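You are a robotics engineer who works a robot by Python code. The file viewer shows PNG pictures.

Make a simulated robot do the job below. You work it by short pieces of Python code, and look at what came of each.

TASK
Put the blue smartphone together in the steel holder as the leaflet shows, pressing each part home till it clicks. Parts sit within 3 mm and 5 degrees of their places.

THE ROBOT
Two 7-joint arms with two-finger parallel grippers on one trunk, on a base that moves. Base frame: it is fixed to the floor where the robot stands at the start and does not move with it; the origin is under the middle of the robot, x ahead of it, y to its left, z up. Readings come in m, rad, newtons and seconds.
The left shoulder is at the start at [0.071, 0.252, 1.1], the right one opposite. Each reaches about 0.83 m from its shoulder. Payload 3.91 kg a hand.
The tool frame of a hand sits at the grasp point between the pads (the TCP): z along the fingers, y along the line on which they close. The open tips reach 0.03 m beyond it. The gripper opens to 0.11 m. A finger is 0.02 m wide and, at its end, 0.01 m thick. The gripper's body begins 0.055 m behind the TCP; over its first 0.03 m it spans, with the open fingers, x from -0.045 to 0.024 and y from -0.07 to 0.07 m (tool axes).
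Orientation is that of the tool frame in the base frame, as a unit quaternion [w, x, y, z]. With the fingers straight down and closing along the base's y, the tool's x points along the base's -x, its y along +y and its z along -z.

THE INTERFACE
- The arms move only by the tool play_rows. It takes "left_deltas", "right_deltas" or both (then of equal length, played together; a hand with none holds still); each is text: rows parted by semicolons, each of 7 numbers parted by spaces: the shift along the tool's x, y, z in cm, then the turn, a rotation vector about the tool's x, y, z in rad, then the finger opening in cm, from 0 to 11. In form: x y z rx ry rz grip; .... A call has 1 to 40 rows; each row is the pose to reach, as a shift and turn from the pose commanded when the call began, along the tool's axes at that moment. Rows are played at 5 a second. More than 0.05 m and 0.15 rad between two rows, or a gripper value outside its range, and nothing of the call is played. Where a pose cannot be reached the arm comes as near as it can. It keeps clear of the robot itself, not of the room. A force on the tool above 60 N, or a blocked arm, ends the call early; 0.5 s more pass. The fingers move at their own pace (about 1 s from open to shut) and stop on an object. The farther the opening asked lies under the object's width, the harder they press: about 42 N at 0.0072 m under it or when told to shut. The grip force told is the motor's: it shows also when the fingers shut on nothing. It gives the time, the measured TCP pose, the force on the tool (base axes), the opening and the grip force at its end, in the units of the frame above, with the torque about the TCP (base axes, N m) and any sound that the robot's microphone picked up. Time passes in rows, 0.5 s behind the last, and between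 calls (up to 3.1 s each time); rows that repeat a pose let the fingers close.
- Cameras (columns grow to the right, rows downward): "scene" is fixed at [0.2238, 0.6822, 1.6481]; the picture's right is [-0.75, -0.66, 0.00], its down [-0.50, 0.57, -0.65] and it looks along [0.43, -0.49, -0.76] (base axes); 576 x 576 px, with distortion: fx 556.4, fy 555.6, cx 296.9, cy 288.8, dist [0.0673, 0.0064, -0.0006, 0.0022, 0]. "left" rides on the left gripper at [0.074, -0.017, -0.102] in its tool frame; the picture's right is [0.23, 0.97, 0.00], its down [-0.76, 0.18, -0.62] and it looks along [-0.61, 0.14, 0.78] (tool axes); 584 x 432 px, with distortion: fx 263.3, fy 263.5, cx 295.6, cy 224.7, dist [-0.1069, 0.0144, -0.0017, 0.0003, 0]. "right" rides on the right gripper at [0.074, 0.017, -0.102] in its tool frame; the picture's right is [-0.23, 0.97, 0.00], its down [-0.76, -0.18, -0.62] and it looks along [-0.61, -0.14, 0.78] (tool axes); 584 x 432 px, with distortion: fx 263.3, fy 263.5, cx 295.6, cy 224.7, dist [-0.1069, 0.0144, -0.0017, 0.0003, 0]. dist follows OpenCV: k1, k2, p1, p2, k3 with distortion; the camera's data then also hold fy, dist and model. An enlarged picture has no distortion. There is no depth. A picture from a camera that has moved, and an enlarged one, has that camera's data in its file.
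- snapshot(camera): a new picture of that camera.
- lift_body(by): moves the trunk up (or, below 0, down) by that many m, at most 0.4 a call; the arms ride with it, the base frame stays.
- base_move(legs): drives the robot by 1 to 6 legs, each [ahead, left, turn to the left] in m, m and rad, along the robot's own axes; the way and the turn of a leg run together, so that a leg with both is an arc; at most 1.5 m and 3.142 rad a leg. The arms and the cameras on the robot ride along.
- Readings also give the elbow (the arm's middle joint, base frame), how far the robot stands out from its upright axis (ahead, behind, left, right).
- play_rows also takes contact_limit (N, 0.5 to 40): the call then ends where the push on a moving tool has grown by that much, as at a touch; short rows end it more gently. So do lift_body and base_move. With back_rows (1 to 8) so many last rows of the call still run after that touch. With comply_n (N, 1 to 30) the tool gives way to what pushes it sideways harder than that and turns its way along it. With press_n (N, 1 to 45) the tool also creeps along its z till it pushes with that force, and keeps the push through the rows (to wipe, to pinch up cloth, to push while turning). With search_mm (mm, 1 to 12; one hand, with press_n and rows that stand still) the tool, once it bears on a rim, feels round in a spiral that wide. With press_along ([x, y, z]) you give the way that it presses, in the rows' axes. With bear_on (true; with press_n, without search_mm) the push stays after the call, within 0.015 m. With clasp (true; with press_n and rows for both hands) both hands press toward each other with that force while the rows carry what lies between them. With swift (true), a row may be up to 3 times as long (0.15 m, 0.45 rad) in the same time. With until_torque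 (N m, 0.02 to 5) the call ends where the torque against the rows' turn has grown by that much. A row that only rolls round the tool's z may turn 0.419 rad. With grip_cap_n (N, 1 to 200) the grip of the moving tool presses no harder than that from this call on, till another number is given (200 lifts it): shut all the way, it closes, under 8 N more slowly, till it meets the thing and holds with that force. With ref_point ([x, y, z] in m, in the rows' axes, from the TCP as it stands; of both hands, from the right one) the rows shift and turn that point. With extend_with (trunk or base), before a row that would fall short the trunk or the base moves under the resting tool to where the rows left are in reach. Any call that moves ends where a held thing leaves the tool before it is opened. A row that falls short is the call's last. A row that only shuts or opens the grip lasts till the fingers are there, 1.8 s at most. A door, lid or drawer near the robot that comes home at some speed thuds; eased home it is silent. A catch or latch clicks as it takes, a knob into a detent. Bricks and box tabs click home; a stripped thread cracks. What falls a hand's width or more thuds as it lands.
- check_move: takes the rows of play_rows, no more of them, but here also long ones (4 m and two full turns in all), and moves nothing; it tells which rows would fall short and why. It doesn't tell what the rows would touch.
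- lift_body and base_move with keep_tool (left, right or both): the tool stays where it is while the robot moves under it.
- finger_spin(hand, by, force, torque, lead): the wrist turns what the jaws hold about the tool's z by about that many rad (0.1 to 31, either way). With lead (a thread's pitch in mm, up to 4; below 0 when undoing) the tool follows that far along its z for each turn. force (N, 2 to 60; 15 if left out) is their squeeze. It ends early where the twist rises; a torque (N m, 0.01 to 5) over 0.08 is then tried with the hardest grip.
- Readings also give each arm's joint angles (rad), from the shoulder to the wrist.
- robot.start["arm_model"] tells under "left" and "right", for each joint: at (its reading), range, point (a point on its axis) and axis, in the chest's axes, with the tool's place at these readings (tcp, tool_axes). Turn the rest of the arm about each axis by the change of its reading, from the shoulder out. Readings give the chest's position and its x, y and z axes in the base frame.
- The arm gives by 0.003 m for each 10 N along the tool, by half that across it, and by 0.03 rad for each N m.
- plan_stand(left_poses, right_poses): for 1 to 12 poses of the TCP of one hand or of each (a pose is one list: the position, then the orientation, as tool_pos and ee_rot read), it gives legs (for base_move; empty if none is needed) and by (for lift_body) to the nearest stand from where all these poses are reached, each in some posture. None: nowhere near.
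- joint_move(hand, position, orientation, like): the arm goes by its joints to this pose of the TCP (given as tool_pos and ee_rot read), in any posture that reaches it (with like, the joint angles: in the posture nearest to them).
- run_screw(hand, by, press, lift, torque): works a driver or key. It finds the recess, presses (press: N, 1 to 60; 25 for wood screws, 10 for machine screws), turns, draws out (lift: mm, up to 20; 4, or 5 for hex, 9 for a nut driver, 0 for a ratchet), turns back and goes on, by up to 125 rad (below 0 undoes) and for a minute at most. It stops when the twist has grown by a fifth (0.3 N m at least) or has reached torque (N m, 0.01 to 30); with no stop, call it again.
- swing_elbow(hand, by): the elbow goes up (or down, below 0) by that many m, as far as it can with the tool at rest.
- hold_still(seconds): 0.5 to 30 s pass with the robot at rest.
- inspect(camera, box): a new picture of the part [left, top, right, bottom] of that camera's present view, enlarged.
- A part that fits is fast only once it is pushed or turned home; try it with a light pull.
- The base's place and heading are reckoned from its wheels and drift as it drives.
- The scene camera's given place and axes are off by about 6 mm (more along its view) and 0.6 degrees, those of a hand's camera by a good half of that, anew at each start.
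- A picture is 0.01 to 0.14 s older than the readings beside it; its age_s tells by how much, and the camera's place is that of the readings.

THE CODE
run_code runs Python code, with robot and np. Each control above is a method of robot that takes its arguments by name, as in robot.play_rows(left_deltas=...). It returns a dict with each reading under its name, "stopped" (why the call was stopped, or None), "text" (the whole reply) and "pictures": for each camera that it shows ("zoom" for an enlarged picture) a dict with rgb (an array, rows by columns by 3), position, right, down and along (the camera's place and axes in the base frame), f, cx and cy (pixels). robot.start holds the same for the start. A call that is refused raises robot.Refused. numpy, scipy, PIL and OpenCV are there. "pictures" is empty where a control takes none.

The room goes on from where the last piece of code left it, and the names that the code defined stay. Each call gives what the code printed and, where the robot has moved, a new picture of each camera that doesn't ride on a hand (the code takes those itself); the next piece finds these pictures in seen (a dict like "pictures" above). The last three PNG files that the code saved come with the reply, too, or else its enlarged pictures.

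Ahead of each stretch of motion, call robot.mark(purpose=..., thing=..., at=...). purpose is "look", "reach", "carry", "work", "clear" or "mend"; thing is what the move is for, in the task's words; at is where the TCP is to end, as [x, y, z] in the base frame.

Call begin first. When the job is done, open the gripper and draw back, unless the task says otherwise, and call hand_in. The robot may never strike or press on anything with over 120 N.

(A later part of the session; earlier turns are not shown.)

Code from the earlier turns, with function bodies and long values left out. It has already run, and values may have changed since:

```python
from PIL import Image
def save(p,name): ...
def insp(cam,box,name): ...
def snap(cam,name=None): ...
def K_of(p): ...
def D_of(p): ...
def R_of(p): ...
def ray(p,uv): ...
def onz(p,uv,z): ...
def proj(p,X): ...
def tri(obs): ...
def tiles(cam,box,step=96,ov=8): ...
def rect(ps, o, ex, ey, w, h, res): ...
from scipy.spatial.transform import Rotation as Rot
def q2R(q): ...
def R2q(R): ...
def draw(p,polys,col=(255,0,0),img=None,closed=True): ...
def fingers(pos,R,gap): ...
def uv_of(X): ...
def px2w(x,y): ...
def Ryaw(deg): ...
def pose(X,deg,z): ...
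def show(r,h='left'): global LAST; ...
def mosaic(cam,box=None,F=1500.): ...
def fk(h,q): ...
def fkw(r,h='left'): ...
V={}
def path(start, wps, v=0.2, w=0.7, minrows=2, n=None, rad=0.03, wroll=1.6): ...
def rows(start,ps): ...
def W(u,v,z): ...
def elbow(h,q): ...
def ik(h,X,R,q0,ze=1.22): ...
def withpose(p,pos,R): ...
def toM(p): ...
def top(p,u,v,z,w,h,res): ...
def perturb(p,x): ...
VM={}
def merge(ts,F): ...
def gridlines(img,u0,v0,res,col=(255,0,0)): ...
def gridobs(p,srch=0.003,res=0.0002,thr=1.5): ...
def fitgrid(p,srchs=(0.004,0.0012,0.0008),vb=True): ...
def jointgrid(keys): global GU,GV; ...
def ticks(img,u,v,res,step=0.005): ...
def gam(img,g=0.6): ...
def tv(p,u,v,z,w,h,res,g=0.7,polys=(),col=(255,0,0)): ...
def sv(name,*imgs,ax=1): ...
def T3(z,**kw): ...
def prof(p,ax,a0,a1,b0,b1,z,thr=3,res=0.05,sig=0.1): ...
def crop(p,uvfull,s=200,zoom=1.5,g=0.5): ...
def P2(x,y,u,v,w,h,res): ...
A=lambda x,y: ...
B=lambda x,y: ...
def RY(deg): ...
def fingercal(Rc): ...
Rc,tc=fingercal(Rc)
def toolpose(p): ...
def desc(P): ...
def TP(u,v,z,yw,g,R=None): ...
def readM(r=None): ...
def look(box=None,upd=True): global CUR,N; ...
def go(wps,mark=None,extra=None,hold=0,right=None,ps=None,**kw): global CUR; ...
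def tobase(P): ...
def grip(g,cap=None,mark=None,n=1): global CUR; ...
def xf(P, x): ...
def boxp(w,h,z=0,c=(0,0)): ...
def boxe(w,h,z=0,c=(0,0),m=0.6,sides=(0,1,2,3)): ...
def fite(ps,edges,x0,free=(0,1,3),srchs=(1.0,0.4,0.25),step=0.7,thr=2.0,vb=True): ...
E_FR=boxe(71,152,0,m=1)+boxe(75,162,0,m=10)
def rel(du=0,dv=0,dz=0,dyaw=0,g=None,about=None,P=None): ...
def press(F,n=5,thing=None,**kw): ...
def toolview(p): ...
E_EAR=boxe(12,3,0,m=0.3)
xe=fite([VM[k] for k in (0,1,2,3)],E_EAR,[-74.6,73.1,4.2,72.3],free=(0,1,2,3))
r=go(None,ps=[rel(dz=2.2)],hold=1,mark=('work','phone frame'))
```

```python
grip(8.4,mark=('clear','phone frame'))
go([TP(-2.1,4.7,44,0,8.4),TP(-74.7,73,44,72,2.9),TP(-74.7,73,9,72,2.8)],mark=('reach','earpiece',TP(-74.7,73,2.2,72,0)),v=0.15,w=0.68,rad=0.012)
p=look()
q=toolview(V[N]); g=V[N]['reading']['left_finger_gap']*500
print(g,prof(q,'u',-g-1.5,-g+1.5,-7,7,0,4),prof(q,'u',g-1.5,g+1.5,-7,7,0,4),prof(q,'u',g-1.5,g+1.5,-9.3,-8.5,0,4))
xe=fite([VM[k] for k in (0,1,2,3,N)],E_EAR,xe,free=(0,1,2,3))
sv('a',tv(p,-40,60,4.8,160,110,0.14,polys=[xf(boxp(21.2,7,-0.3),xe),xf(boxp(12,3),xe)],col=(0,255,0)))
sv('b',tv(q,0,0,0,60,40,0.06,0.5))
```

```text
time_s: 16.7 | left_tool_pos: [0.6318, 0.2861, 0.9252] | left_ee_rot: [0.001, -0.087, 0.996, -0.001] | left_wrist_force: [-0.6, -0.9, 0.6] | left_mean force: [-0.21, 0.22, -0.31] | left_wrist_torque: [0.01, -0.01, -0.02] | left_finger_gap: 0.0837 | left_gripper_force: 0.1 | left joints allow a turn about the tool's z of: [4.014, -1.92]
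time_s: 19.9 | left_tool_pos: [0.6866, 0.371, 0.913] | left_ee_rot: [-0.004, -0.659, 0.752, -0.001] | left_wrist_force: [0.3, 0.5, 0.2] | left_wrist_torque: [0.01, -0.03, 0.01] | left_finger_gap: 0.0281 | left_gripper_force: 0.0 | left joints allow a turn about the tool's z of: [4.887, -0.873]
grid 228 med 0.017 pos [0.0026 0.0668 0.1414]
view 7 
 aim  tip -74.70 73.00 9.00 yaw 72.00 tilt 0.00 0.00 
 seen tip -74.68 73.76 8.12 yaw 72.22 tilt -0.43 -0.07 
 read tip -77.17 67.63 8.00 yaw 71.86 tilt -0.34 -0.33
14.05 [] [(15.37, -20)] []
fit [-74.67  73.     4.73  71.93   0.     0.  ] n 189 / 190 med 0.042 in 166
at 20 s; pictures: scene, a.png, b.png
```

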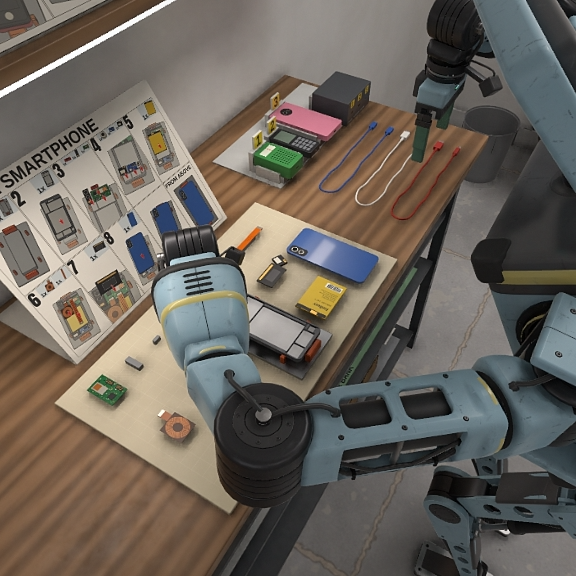

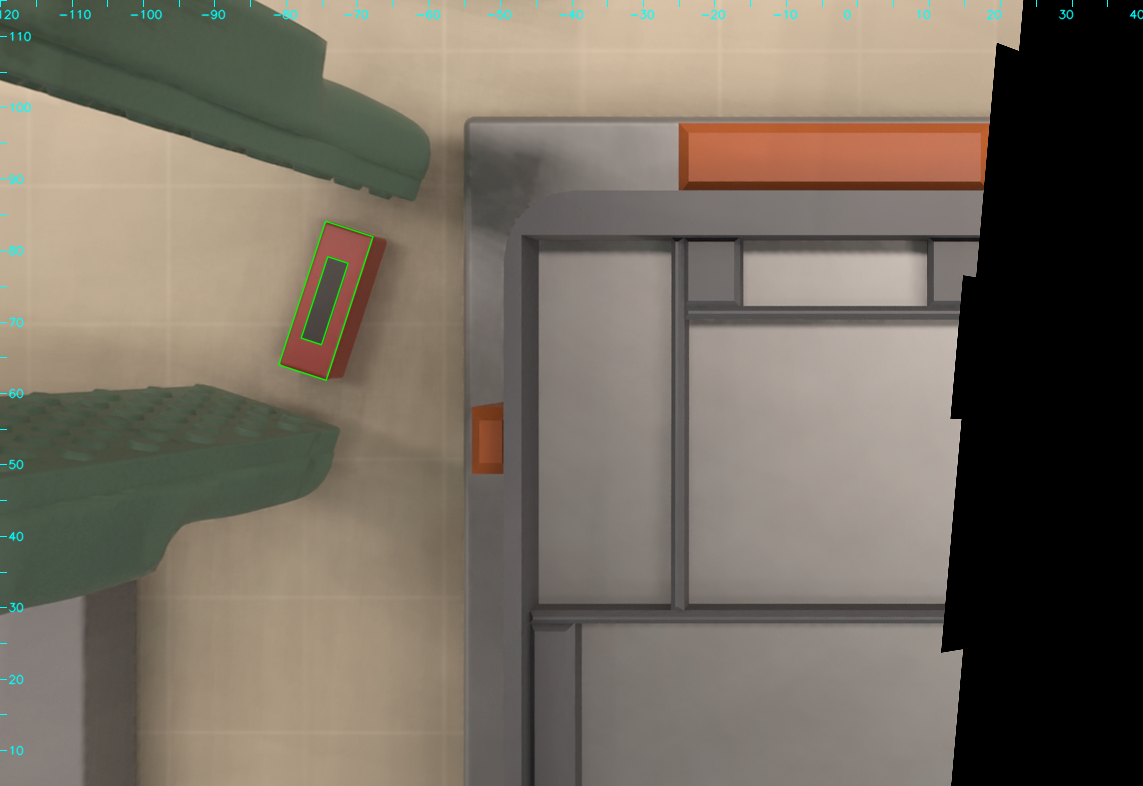

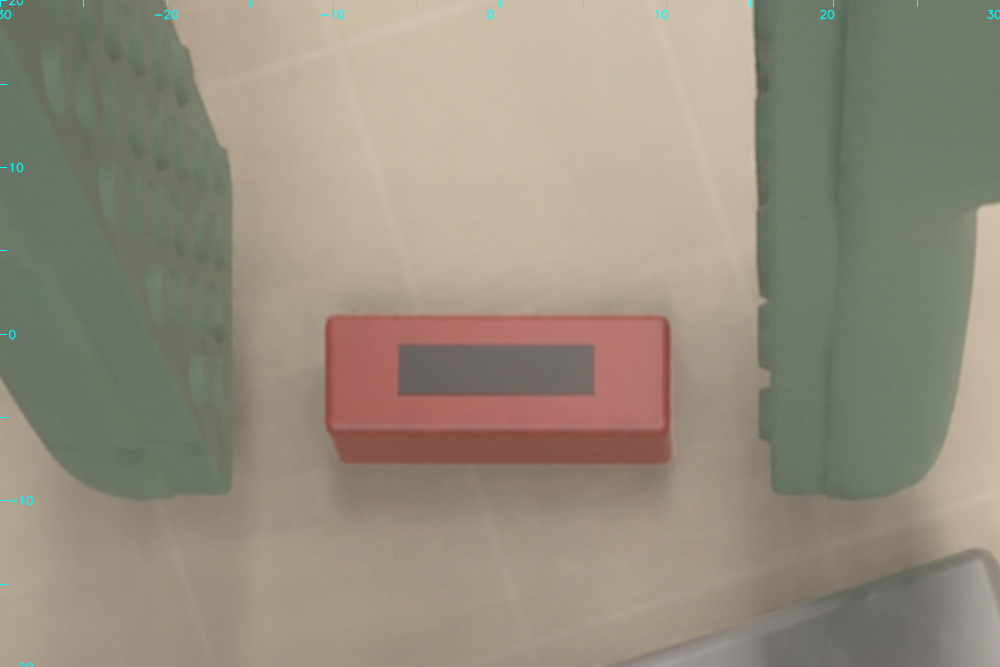

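```python
p=look()
print(V[N]['full']['age_s'])
q=toolview(V[N]); g=15
print(g,prof(q,'u',-g-2.5,-g+2.5,-7,7,0,4),prof(q,'u',g-2.5,g+2.5,-7,7,0,4),prof(q,'u',g-2.5,g+2.5,-9.3,-8.5,0,4))
print(robot.snapshot(camera='left')['text'])
SC=mosaic('scene',[190,270,350,390]); 
def scene(box): 
    s=mosaic('scene',box); return withpose(s,VM[0]['position'],R_of(VM[0]))
sc=withpose(SC,VM[0]['position'],R_of(VM[0]))
FRX=fite([VM[6],VM[N],sc],E_FR,[-2.25,3.2,30.1,0],free=range(6))
FRX=fite([VM[N],sc],E_FR,[-2.25,3.2,30.1,0],free=range(6))
sv('a',tv(sc,-2,3,30.1,120,190,0.2,polys=[xf(boxp(71,152),FRX)]))
```

```text
grid 230 med 0.017 pos [0.0026 0.0668 0.1414]
view 8 
 aim  tip -74.68 73.76 8.12 yaw 72.22 tilt -0.43 -0.07 
 seen tip -74.68 73.76 8.11 yaw 72.22 tilt -0.44 -0.07 
 read tip -77.17 67.63 8.00 yaw 71.86 tilt -0.34 -0.33
0.104
15 [(-16.08, 9)] [(15.41, -23)] [(16.24, -13)]
taken
fit [-2.32  3.31 30.27 -0.01  0.04 -0.06] n 2166 / 3552 med 0.033 in 2020
fit [-2.34  3.31 30.26 -0.    0.04 -0.09] n 1237 / 2368 med 0.027 in 1172
at 20 s; pictures: a.png
```

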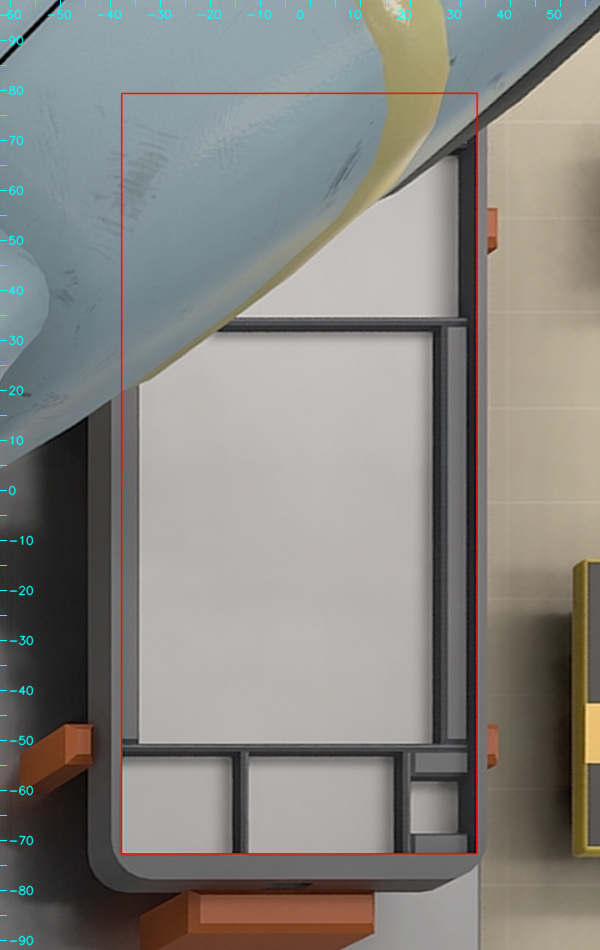

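```python
ims=[]
for k in (2,3,4,5,8):
    q=toolview(V[k]); g=V[k]['reading']['left_finger_gap']*500
    ims.append(np.concatenate([tv(q,-g-10,0,0,36,24,0.08,0.5),tv(q,g+10,0,0,36,24,0.08,0.5)],1))
sv('a',*ims,ax=0)
s2=scene([150,290,250,390]); 
T=toolpose(VM[8]); Image.fromarray(draw(s2,fingers(T[0],T[1],0.0323))).save('b.png')
```

```text
at 20 s; pictures: a.png, b.png
```

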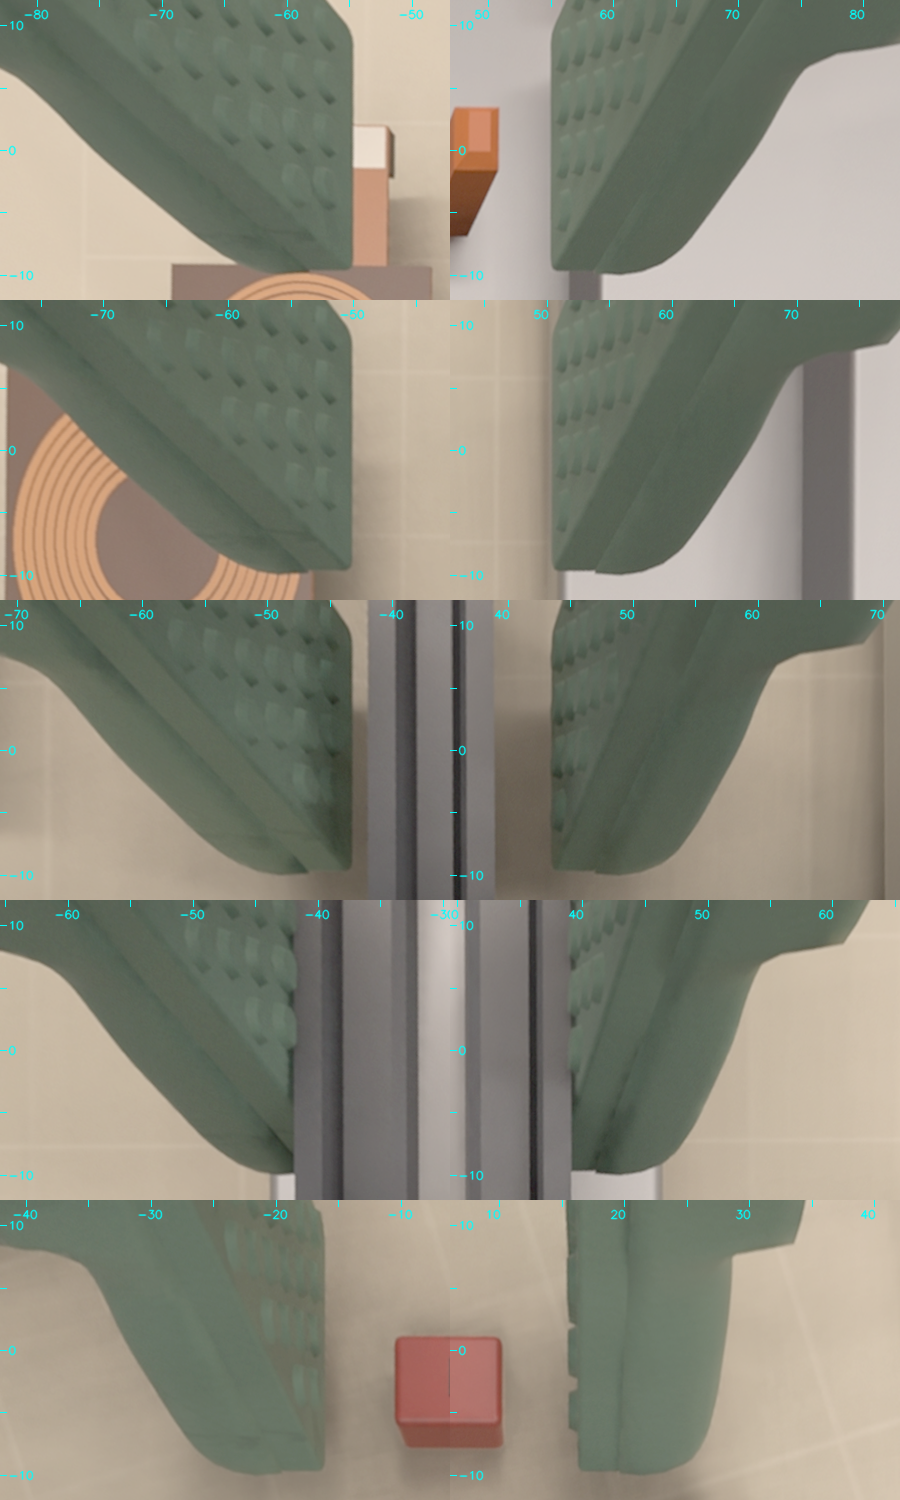

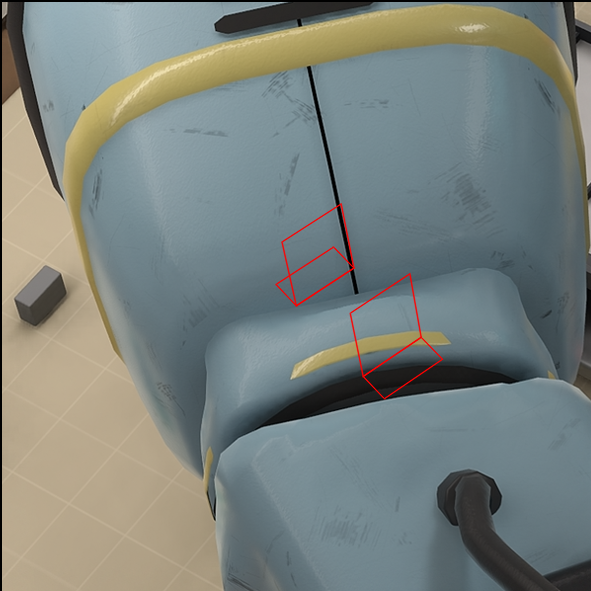

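```python
FC=np.array([-2.32,3.31]); ZW=30.25; ZF=ZW-5.2
r=go([TP(xe[0],xe[1],2.0,xe[3],2.8)],n=2,extra=dict(contact_limit=4),mark=('reach','earpiece'))
if not r['stopped']:
    grip(0,8)
p=look()
q=toolview(V[N])
x=fite(p,E_EAR,xe)
sv('b',tv(q,0,0,0,60,40,0.06,0.5))
```

```text
time_s: 20.7 | left_tool_pos: [0.6844, 0.3699, 0.9081] | left_ee_rot: [0.002, -0.656, 0.755, 0.0] | left_wrist_force: [0.0, 0.3, 1.7] | left_wrist_torque: [-0.01, 0.04, 0.0] | left_finger_gap: 0.0281 | left_gripper_force: 0.0 | left joints allow a turn about the tool's z of: [4.887, -0.873]
time_s: 21.4 | left_tool_pos: [0.6842, 0.3698, 0.9081] | left_ee_rot: [0.001, -0.656, 0.755, 0.0] | left_wrist_force: [0.3, 0.6, 0.8] | left_mean force: [-0.03, 0.27, 2.03] | left_wrist_torque: [0.02, 0.01, -0.04] | left_finger_gap: 0.0208 | left_gripper_force: 6.8 | left joints allow a turn about the tool's z of: [4.887, -0.873]
grid 207 med 0.019 pos [0.0034 0.0643 0.1356]
view 9 
 aim  tip -74.67 73.00 2.00 yaw 71.93 tilt 0.00 0.00 
 seen tip -74.34 72.78 2.69 yaw 71.74 tilt -0.03 0.16 
 read tip -76.63 65.28 3.10 yaw 71.37 tilt 0.10 0.06
fit [-75.33  72.52   4.73  72.77   0.     0.  ] n 38 / 38 med 0.091 in 19
at 21 s; pictures: scene, b.png
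```

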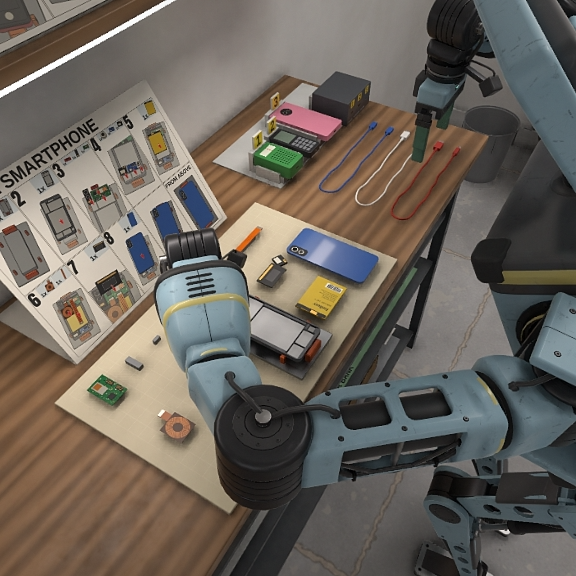

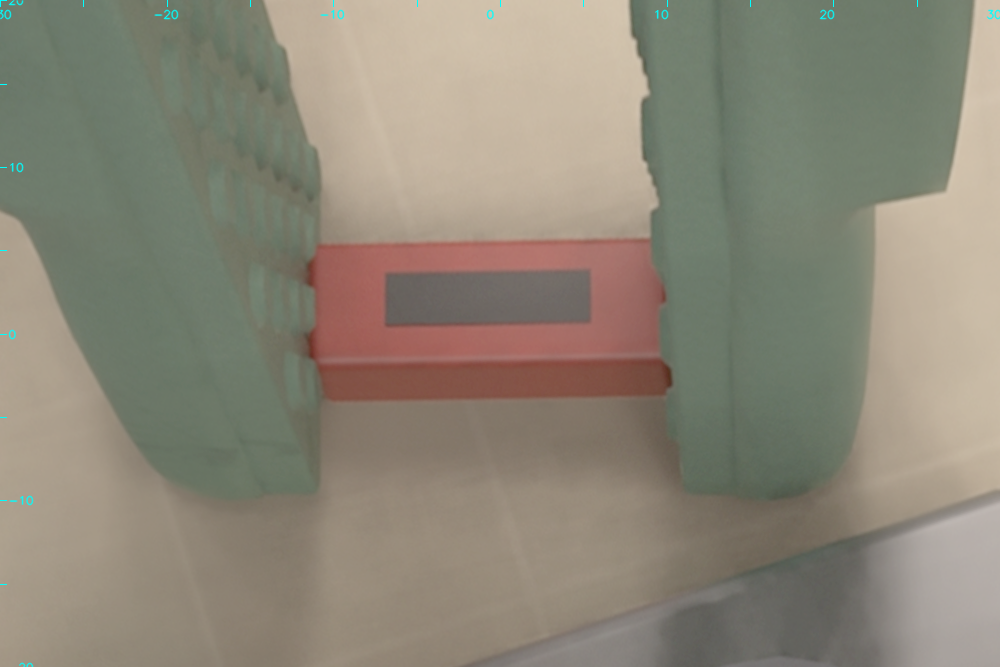

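```python
p=look()
q=toolview(V[N]); g=10.5
print(g,prof(q,'u',-g-2.5,-g+2.5,-9,-6,0,3),prof(q,'u',g-2.5,g+2.5,-9.3,-8.5,0,3))
x=fite(p,E_EAR,xe,free=(0,1,2,3))
sv('b',tv(q,0,0,0,60,40,0.06,0.5))
```

```text
grid 203 med 0.019 pos [0.0034 0.0643 0.1356]
view 10 
 aim  tip -74.34 72.78 2.69 yaw 71.74 tilt -0.03 0.16 
 seen tip -74.34 72.78 2.69 yaw 71.74 tilt -0.03 0.17 
 read tip -76.63 65.28 3.10 yaw 71.37 tilt 0.10 0.06
10.5 [(-10.78, 7)] [(10.97, -3)]
fit [-70.09  71.72  13.69  72.7    0.     0.  ] n 35 / 38 med 0.005 in 35
at 21 s; pictures: b.png
```

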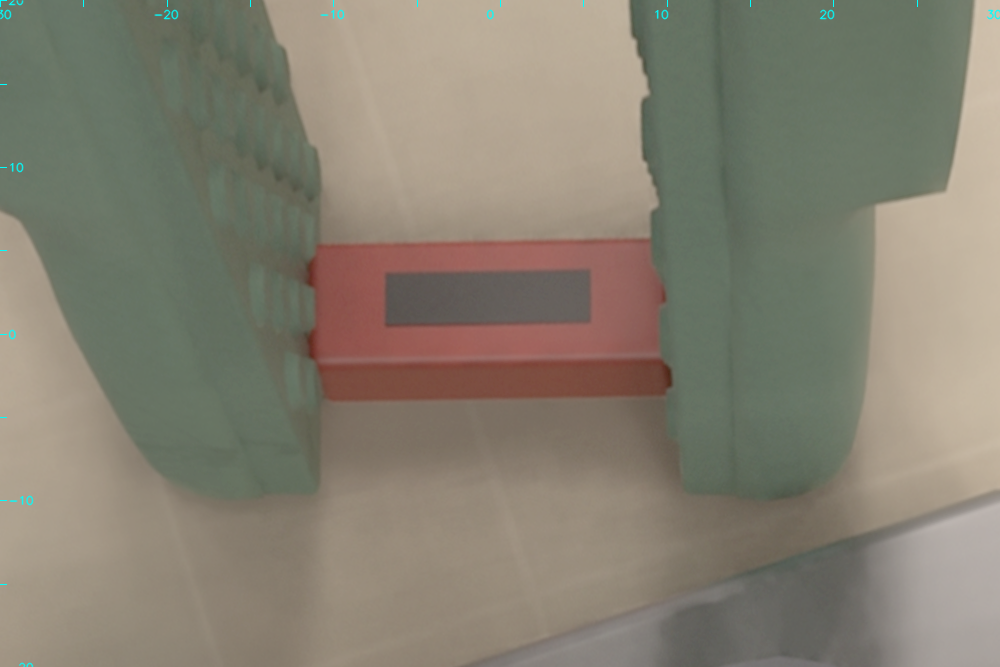

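```python
tc_old=tc.copy(); tc=np.array([0,0,0.03])-np.array([-0.0768,0.01605,0.1358])
OFF=[toolpose(VM[k])[0]-readM(V[k]['reading'])[0] for k in sorted(VM) if k>1]; print(np.array(OFF)*1000)
CUR=toolpose(VM[N])+[0]; print(desc(CUR))
E_EAR=boxe(12.1,3.2,0,m=0.3)
x=fite(VM[N],E_EAR,xe)
def hold_of(x,P=None):
    P=P or CUR; Rp=(xf(np.eye(3),x)-np.array(x[:3])).T
    return (P[1].T@(np.array(x[:3])/1000-P[0]),P[1].T@Rp)
def part_of(Hd,P=None):
    P=P or CUR; R=P[1]@Hd[1]; yw=np.degrees(np.arctan2(R[1,0]-R[0,1],R[0,0]+R[1,1])); tl=np.degrees(Rot.from_matrix(R@Rot.from_euler('z',-yw,degrees=True).as_matrix()).as_rotvec())
    return np.r_[(P[0]+P[1]@Hd[0])*1000,yw,tl[:2]]
def tool_for(Hd,u,v,yw,ztip,g=0):
    x0=part_of(Hd,TP(0,0,0,0,0)); ty=(yw-x0[3]+180)%360-180
    x1=part_of(Hd,TP(0,0,0,ty,0)); return TP(u-x1[0],v-x1[1],ztip,ty,g)
def tipz(P=None):
    P=P or CUR; return (P[0]+P[1][:,2]*0.03)[2]*1000
HD=hold_of(x); print(HD[0]*1000)
TG=(FC[0],FC[1]+71.9,0)
go([rel(dz=42),tool_for(HD,*TG,44),tool_for(HD,*TG,ZW+3)],mark=('carry','earpiece'),v=0.13,w=0.68,rad=0.01,hold=1)
p=look()
x=fite(p,E_EAR,part_of(HD)); print(part_of(HD))
sv('a',tv(p,FC[0],72,x[2],80,50,0.07,polys=[xf(boxp(12.1,3.2),x),boxp(22,7.8,x[2],(FC[0],FC[1]+72.1))],col=(0,255,0)))
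q=toolview(V[N]);sv('b',tv(q,0,0,1,60,40,0.06,0.5))
```

```text
[[ 0.7168  5.366  -3.9371]
 [ 1.5485  5.2375 -3.0015]
 [ 2.1262  5.5561 -2.4454]
 [ 1.2416  6.7862 -3.6661]
 [ 1.943   7.0025 -1.9703]
 [ 2.0434  6.3917 -2.5543]
 [ 2.045   6.3941 -2.5557]
 [ 1.7635  7.7959 -3.0756]
 [ 1.7631  7.7951 -3.0752]]
tip -74.93 73.01 0.02 yaw 71.74 tilt -0.03 0.17
fit [-75.39  72.61   4.73  72.72   0.     0.  ] n 38 / 38 med 0.011 in 38
[-0.3289  0.5298 25.2987]
time_s: 24.6 | left_tool_pos: [0.7003, 0.299, 0.94] | left_ee_rot: [0.002, -0.081, 0.997, 0.0] | left_wrist_force: [0.0, -0.7, -0.2] | left_wrist_torque: [0.0, 0.0, 0.02] | left_finger_gap: 0.0209 | left_gripper_force: 7.1 | left joints allow a turn about the tool's z of: [3.84, -2.094]
grid 486 med 0.017 pos [ 0.0124 -0.0032  0.1689]
view 11 
 aim  tip -1.80 74.87 33.25 yaw -0.98 tilt 0.00 0.00 
 seen tip -2.37 74.37 33.32 yaw -0.98 tilt 0.20 0.02 
 read tip -4.04 68.15 35.00 yaw -1.31 tilt 0.23 -0.02
fit [-2.79 74.69 38.02 -0.12  0.05 -0.06] n 38 / 38 med 0.018 in 38
[-2.8876 74.688  38.0243 -0.0025  0.0463 -0.0555]
at 25 s; pictures: scene, a.png, b.png
```

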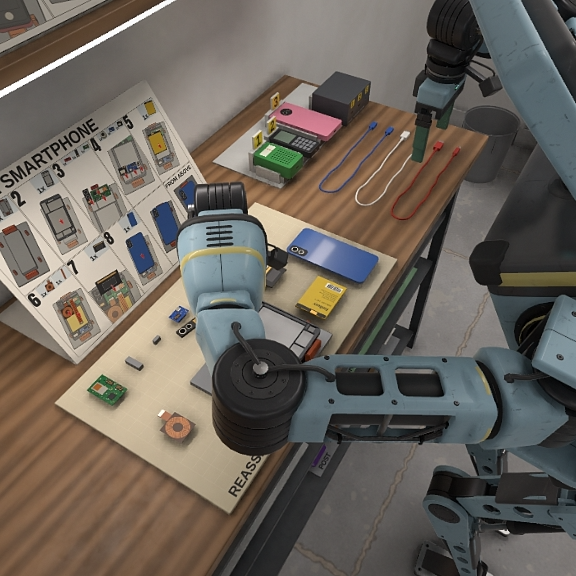

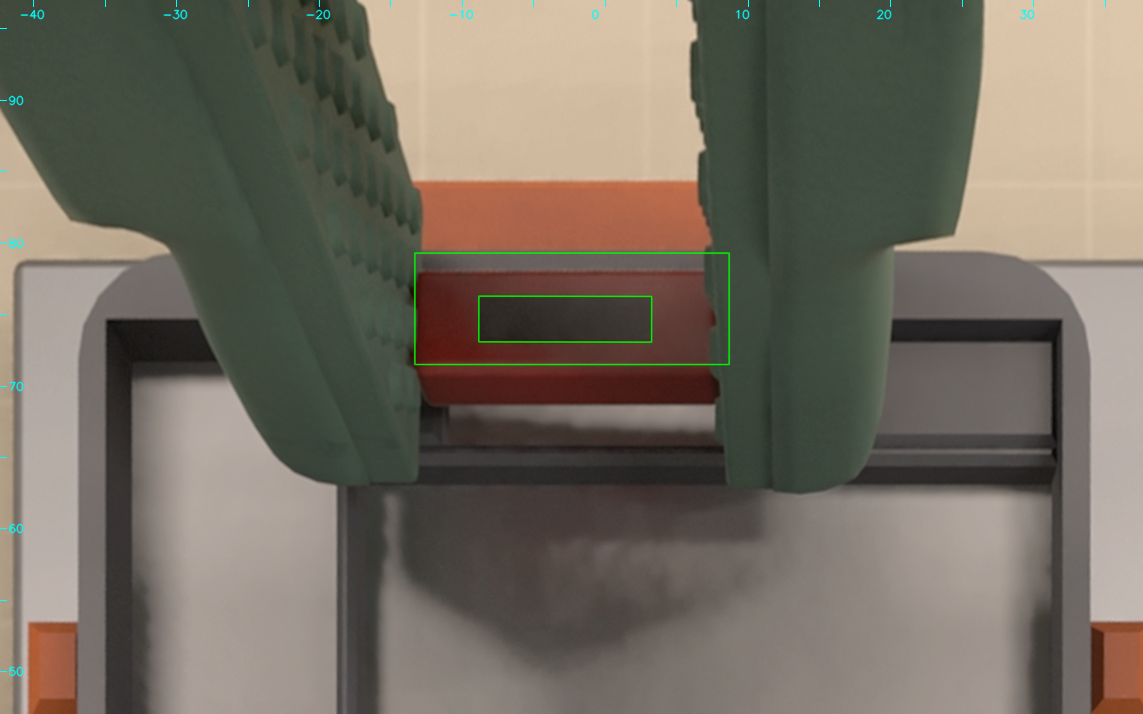

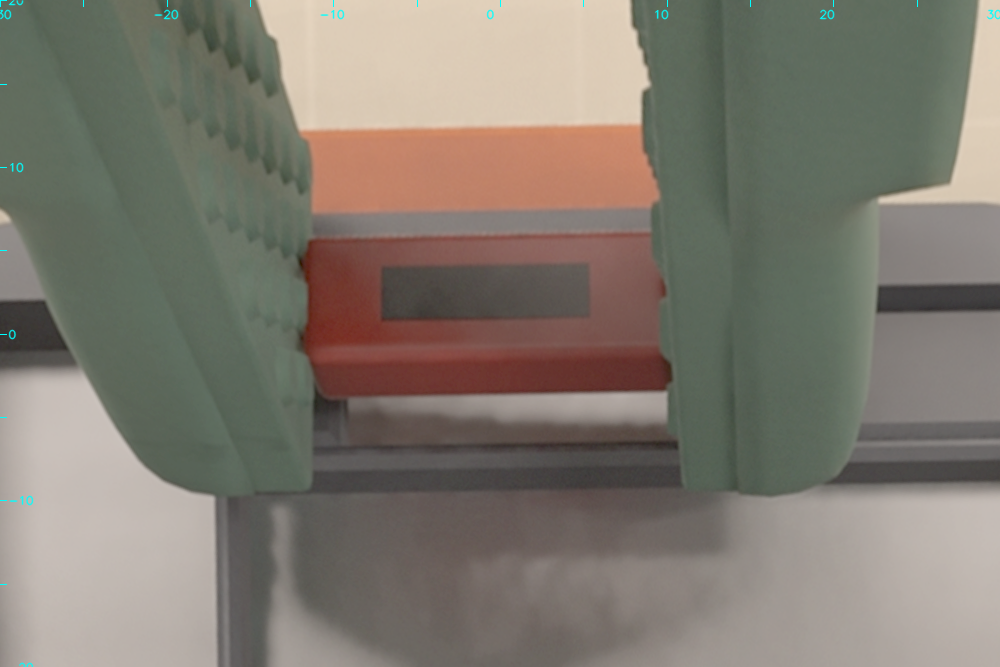

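```python
def setdown(x,TG,ztip,thing,n=2,lim=None):
    P=rel(TG[0]-x[0],TG[1]-x[1],ztip-tipz(),(TG[2]-x[3]+180)%360-180,about=x[:2])
    return go([P],n=n,mark=('carry',thing),extra=dict(contact_limit=lim) if lim else None)
HD=hold_of(x)
setdown(x,TG,ZW+0.4,'earpiece')
p=look()
x=fite(p,E_EAR,part_of(HD)); print(part_of(HD),TG)
fite(p,E_FR,[*FC,ZW,0]);
```

```text
time_s: 25.2 | left_tool_pos: [0.7015, 0.2984, 0.9378] | left_ee_rot: [0.001, -0.081, 0.997, 0.0] | left_wrist_force: [-0.5, 0.3, 0.1] | left_wrist_torque: [0.0, -0.01, 0.02] | left_finger_gap: 0.0209 | left_gripper_force: 7.3 | left joints allow a turn about the tool's z of: [3.84, -2.094]
grid 481 med 0.017 pos [ 0.0131 -0.0028  0.1667]
view 12 
 aim  tip -1.89 74.89 30.65 yaw -0.86 tilt 0.20 0.02 
 seen tip -1.76 74.77 31.12 yaw -0.87 tilt 0.21 -0.03 
 read tip -3.23 69.16 32.80 yaw -1.31 tilt 0.11 -0.01
fit [-2.19 75.09 35.83 -0.02  0.06 -0.1 ] n 38 / 38 med 0.016 in 38
[-2.1903 75.0853 35.8258 -0.0088  0.0565 -0.1031] (np.float64(-2.32), np.float64(75.21000000000001), 0)
fit [-2.33  3.35 30.25 -0.03  0.    0.  ] n 611 / 1184 med 0.026 in 608
at 25 s; pictures: scene, 560_zoom.png, 561_zoom.png, 562_zoom.png
```

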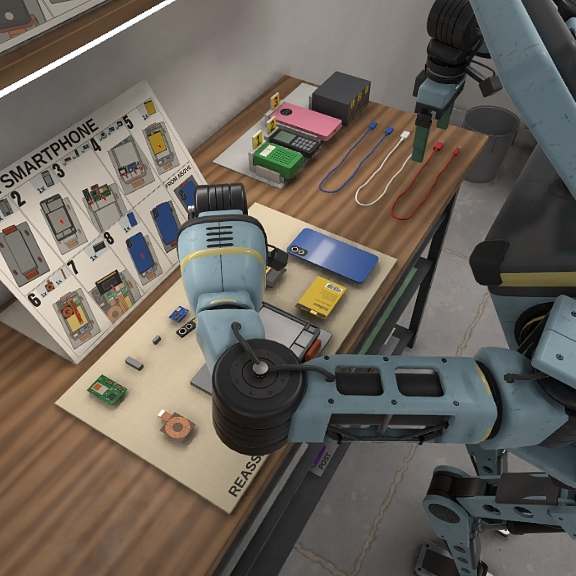

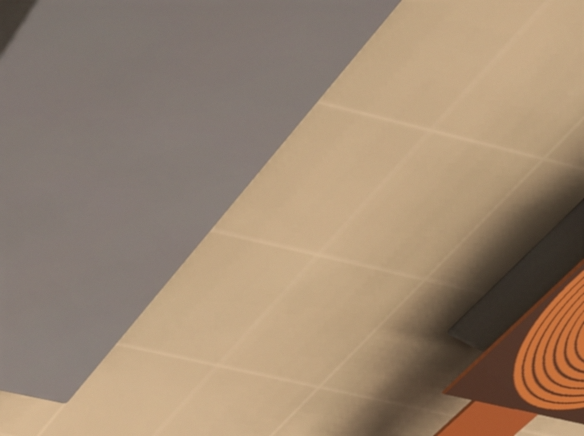

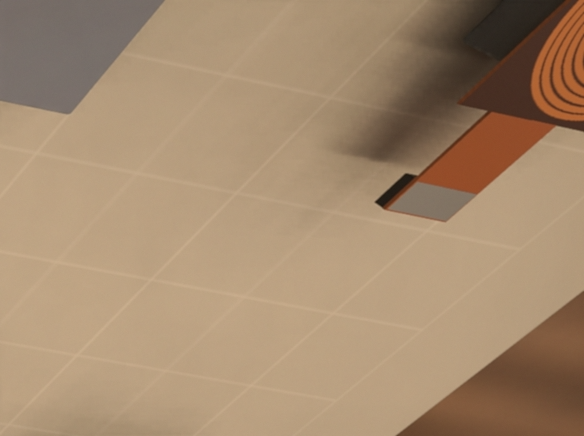

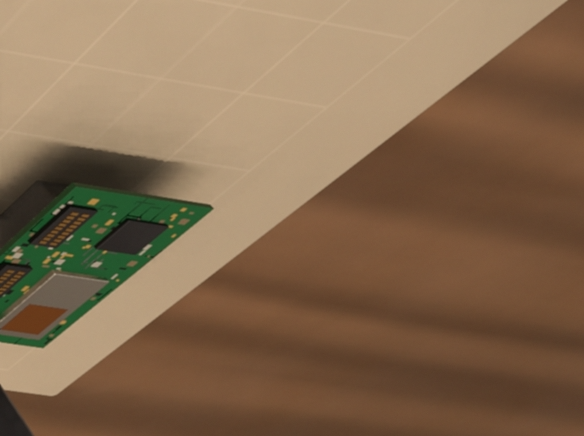

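```python
grip(2.5,mark=('carry','earpiece'))
p=look()
x=fite(p,E_EAR,[TG[0],TG[1],ZF+4.7,0],srchs=(1.3,0.5,0.25))
sv('a',tv(p,FC[0],72,ZF+4.7,80,50,0.07,polys=[boxp(12.1,3.2,ZF+4.7,(FC[0],FC[1]+72.1))],col=(0,255,0)))
```

```text
time_s: 25.8 | left_tool_pos: [0.7016, 0.2984, 0.9378] | left_ee_rot: [0.001, -0.082, 0.997, 0.0] | left_wrist_force: [-0.6, 0.0, -0.3] | left_mean force: [-0.01, -0.21, 0.12] | left_wrist_torque: [-0.01, 0.03, 0.03] | left_finger_gap: 0.0249 | left_gripper_force: 0.0 | left joints allow a turn about the tool's z of: [3.84, -2.094]
grid 473 med 0.017 pos [ 0.0135 -0.0025  0.166 ]
view 13 
 aim  tip -1.76 74.77 31.12 yaw -0.87 tilt 0.21 -0.03 
 seen tip -1.41 74.99 30.42 yaw -0.86 tilt 0.18 -0.01 
 read tip -3.21 69.26 32.80 yaw -1.20 tilt 0.11 -0.01
fit [-2.25 75.93 29.75 -0.71  0.    0.  ] n 38 / 38 med 0.015 in 38
at 26 s; pictures: scene, a.png
```

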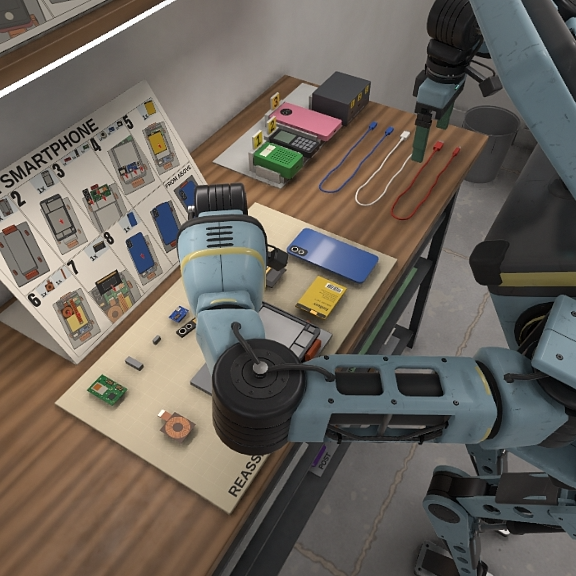

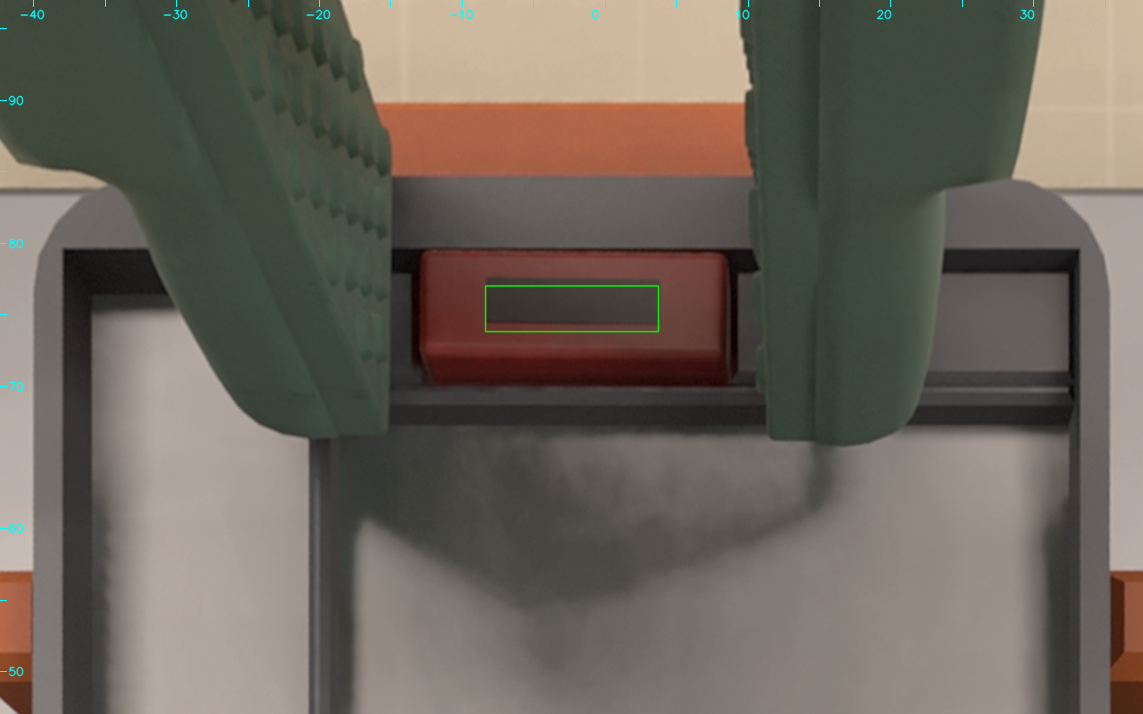

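```python
PU,PV=FC[0],FC[1]+76-11.3
go(None,ps=[rel(dz=3.5),TP(PU,PV+3,35,0,1.2),TP(PU,PV,34.5,0,0),TP(PU,PV,32.5,0,0)],mark=('reach','earpiece'))
r=press(10,5,'earpiece')
p=look()
sv('a',tv(p,FC[0],72,ZF+4.7,80,50,0.07,polys=[boxp(12.1,3.2,ZF+4.7,(FC[0],FC[1]+72.1))],col=(0,255,0)))
```

```text
time_s: 27.1 | left_tool_pos: [0.6933, 0.2989, 0.9397] | left_ee_rot: [0.002, -0.09, 0.996, -0.001] | left_wrist_force: [-0.4, -0.6, -0.4] | left_wrist_torque: [0.02, 0.04, -0.01] | left_finger_gap: 0.0099 | left_gripper_force: 0.1 | left joints allow a turn about the tool's z of: [3.84, -2.094]
time_s: 28.2 | left_tool_pos: [0.6941, 0.2981, 0.9373] | left_ee_rot: [0.005, -0.09, 0.996, 0.0] | left_wrist_force: [-1.9, 1.8, 9.6] | left_mean force: [-0.71, 1.0, 6.96] | left_wrist_torque: [0.06, -0.01, 0.02] | left_finger_gap: 0.0 | left_gripper_force: 25.6 | left joints allow a turn about the tool's z of: [3.84, -2.094] | heard: snap
grid 485 med 0.019 pos [ 0.0134 -0.01    0.1642]
view 14 
 aim  tip -2.32 68.01 32.50 yaw 0.00 tilt 0.00 0.00 
 seen tip -2.74 67.99 29.09 yaw 0.08 tilt 0.50 0.01 
 read tip -4.28 62.07 32.30 yaw -0.27 tilt 0.57 -0.05
at 28 s; pictures: scene, a.png
```

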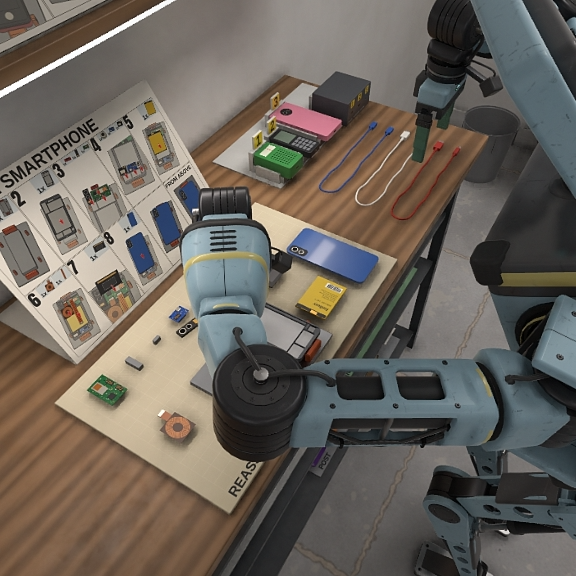

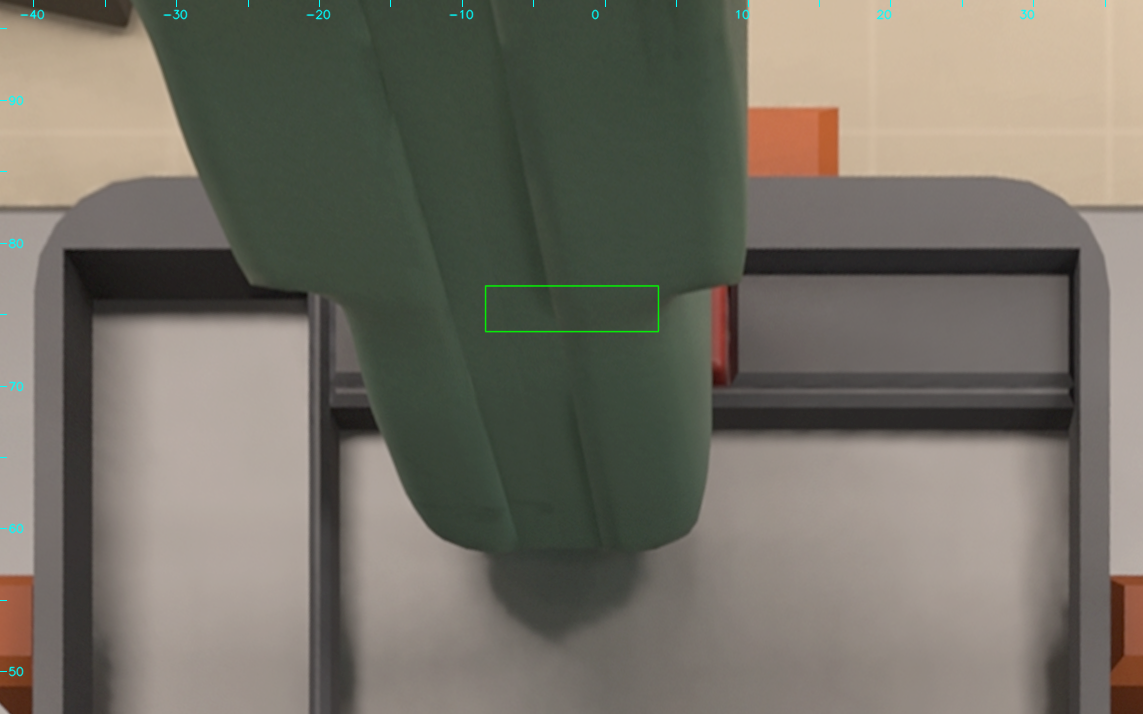

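```python
def afterpress(F=10):
    global CUR
    a=V[N]['cur']; CUR=rel(dz=tipz(toolpose(VM[N]))-F*0.36-tipz(a),P=a)
afterpress(); print(desc(CUR))
def circ(r,z=0,c=(0,0),n=28):
    t=np.linspace(0,2*np.pi,n+1); P=np.c_[c[0]+r/np.cos(np.pi/n)*np.cos(t),c[1]+r/np.cos(np.pi/n)*np.sin(t),np.full(n+1,z)]
    return list(zip(P[:-1],P[1:]))
xc=fite([VM[k] for k in (0,2,3)],boxe(15.5,42.5),[-62.9,130.3,4.5,78.5],free=(0,1,2,3))
def pv(p,x,w,h,res,g=0.7,polys=(),dz=0,col=(0,255,0)):
    R=(xf(np.eye(3),x)-np.array(x[:3])).T
    q=withpose(p,R.T@(p['position']-np.array(x[:3])/1000),R.T@R_of(p))
    return tv(q,0,0,dz,w,h,res,g,polys,col)
def pcam(p,x):
    R=(xf(np.eye(3),x)-np.array(x[:3])).T
    return withpose(p,R.T@(p['position']-np.array(x[:3])/1000),R.T@R_of(p))
sv('a',*[pv(VM[k],xc,26,52,0.06,polys=[boxp(15.5,42.5)]) for k in (0,2,3)])
for k in (0,3):
    q=pcam(VM[k],xc); print(prof(q,'u',-10,10,-18,-15,0,7),prof(q,'v',-23,23,-1,1,0,7))
xm=fite([VM[k] for k in (0,2,12,14)],boxe(52.2,33),[-227.3,158.8,10.8,90],free=(0,1,2,3))
sv('b',*[pv(VM[k],xm,60,40,0.08,polys=[boxp(52.2,33)]) for k in (0,14)],ax=0)
```

```text
tip -2.32 68.01 25.49 yaw 0.00 tilt 0.00 0.00
fit [-62.8  130.14   4.7   78.09   0.     0.  ] n 432 / 474 med 0.017 in 430
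[(-7.74, 15), (-5.11, -13), (-4.57, 44), (-3.99, -7), (4.59, 9), (5.1, -48), (5.6, 14), (7.27, -9), (7.81, 53), (8.32, -13)] [(-21.71, 14), (-21.25, -55), (-20.77, 11), (-19.89, -15), (-19.43, 53), (-18.95, -10), (-13.73, 9), (-13.23, -49), (-12.76, 12), (-6.84, -7), (-6.31, 57), (-5.27, -69), (-4.72, 9), (2.0, -7), (2.62, 68), (3.7, -52), (4.23, 10), (6.18, -9), (6.72, 54), (7.95, -68), (8.53, 8), (16.91, -8), (17.46, 70), (17.93, -8), (18.24, 10), (18.72, -55), (19.24, 7), (21.26, -13), (21.75, 10)]
[(-7.73, 9), (-4.37, 23), (5.36, -20), (7.75, 33)] [(-21.23, -31), (-19.24, 29), (-13.01, -29), (-6.1, 32), (-4.97, -38), (2.81, 37), (3.94, -31), (6.96, 32), (8.31, -39), (17.68, 38), (19.0, -30), (21.58, 35)]
fit [-227.31  158.11   11.3    90.01    0.      0.  ] n 516 / 936 med 0.035 in 360
at 28 s; pictures: a.png, b.png
```

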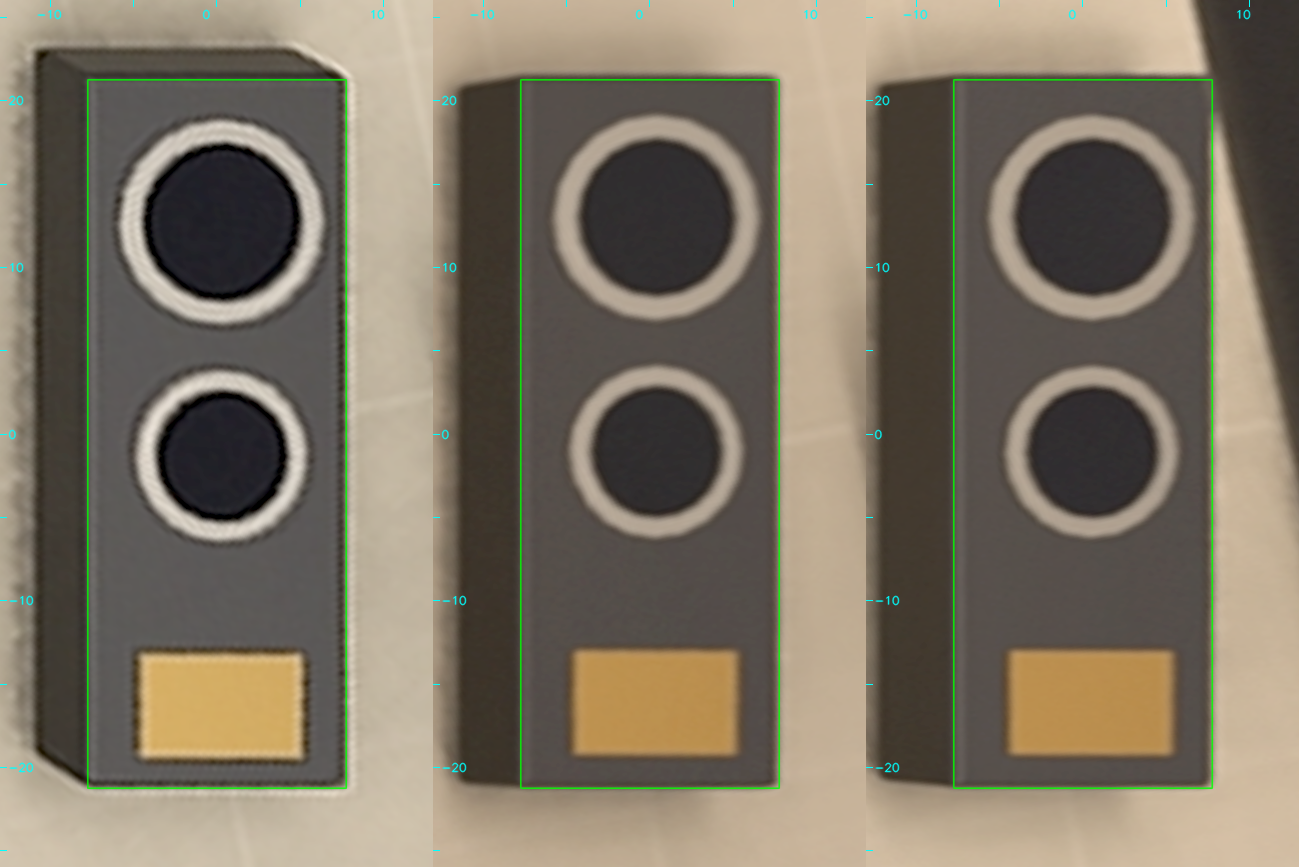

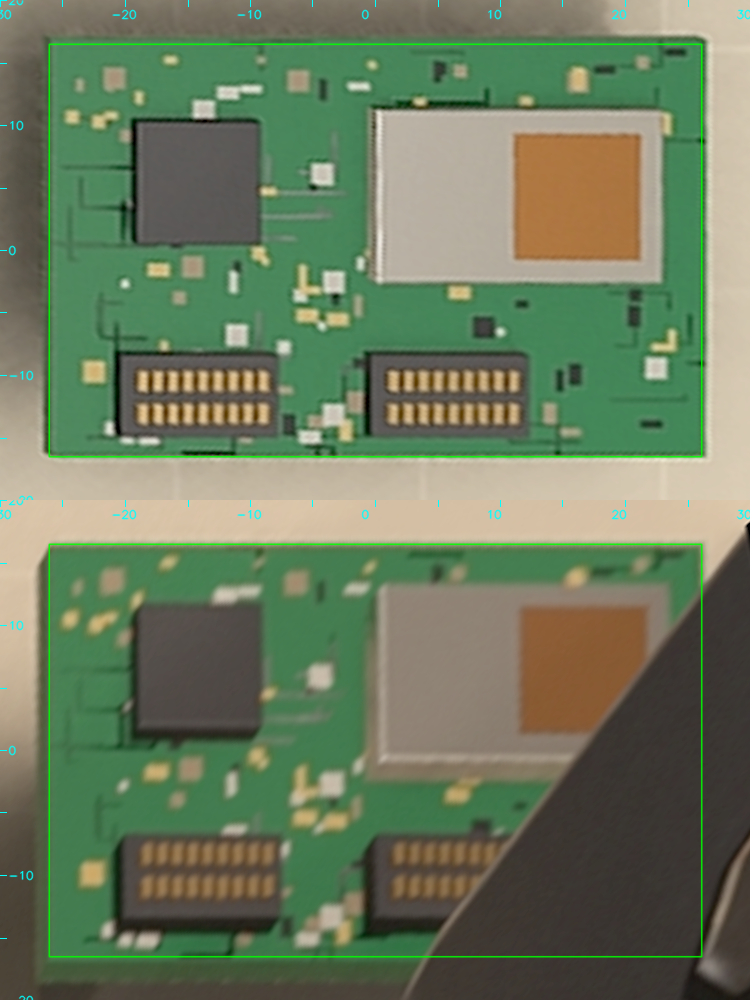

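```python
xc[2]=4.9; xc=fite([VM[k] for k in (0,2,3)],boxe(15.5,42.5),xc)
yw=xc[3]-90
go([TP(PU,PV,42,0,1.0),TP(xc[0],xc[1],40,yw,5.0),TP(xc[0],xc[1],2.4,yw,5.0)],mark=('reach','camera module'),v=0.14,rad=0.015,hold=1)
p=look()
xc=fite([VM[k] for k in (0,2,3,N)],boxe(15.5,42.5),xc,free=(0,1,2,3))
q=pcam(p,xc); print(prof(q,'u',-10,10,-18,-15,0,4),prof(q,'v',-23,23,-1,1,0,4))
sv('a',tv(p,-40,105,4.9,130,110,0.12,polys=[xf(boxp(15.5,42.5),xc),boxp(12.1,3.2,ZF+4.7,(FC[0],FC[1]+72.1))],col=(0,255,0)))
fite(p,E_EAR,[TG[0],TG[1],ZF+4.7,0]);
```

```text
fit [-62.89 129.98   4.9   78.08   0.     0.  ] n 453 / 474 med 0.032 in 427
time_s: 30.1 | left_tool_pos: [0.7431, 0.3685, 0.9078] | left_ee_rot: [0.002, 0.015, 1.0, -0.003] | left_wrist_force: [0.1, 0.0, 1.4] | left_wrist_torque: [0.03, -0.01, 0.01] | left_finger_gap: 0.0504 | left_gripper_force: 0.1 | left joints allow a turn about the tool's z of: [3.316, -2.443]
grid 337 med 0.016 pos [-0.0645  0.0507  0.1369]
view 15 
 aim  tip -62.89 129.98 2.40 yaw -11.92 tilt 0.00 0.00 
 seen tip -63.85 129.55 1.35 yaw -11.86 tilt 0.18 -0.23 
 read tip -64.29 122.97 2.80 yaw -12.32 tilt 0.16 -0.38
fit [-62.78 130.19   4.65  78.1    0.     0.  ] n 561 / 632 med 0.021 in 550
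[(-7.28, -4), (-4.63, 15), (5.1, -23), (7.43, -4), (7.78, 28)] [(-21.24, -5), (-19.2, 19), (-12.97, -18), (-6.04, 21), (-4.95, -24), (2.98, 26), (4.03, -24), (7.07, 24), (8.34, -28), (17.87, 26), (19.11, -20)]
fit [-2.52 75.29 29.75 -0.68  0.    0.  ] n 38 / 38 med 0.035 in 38
at 30 s; pictures: scene, a.png
```

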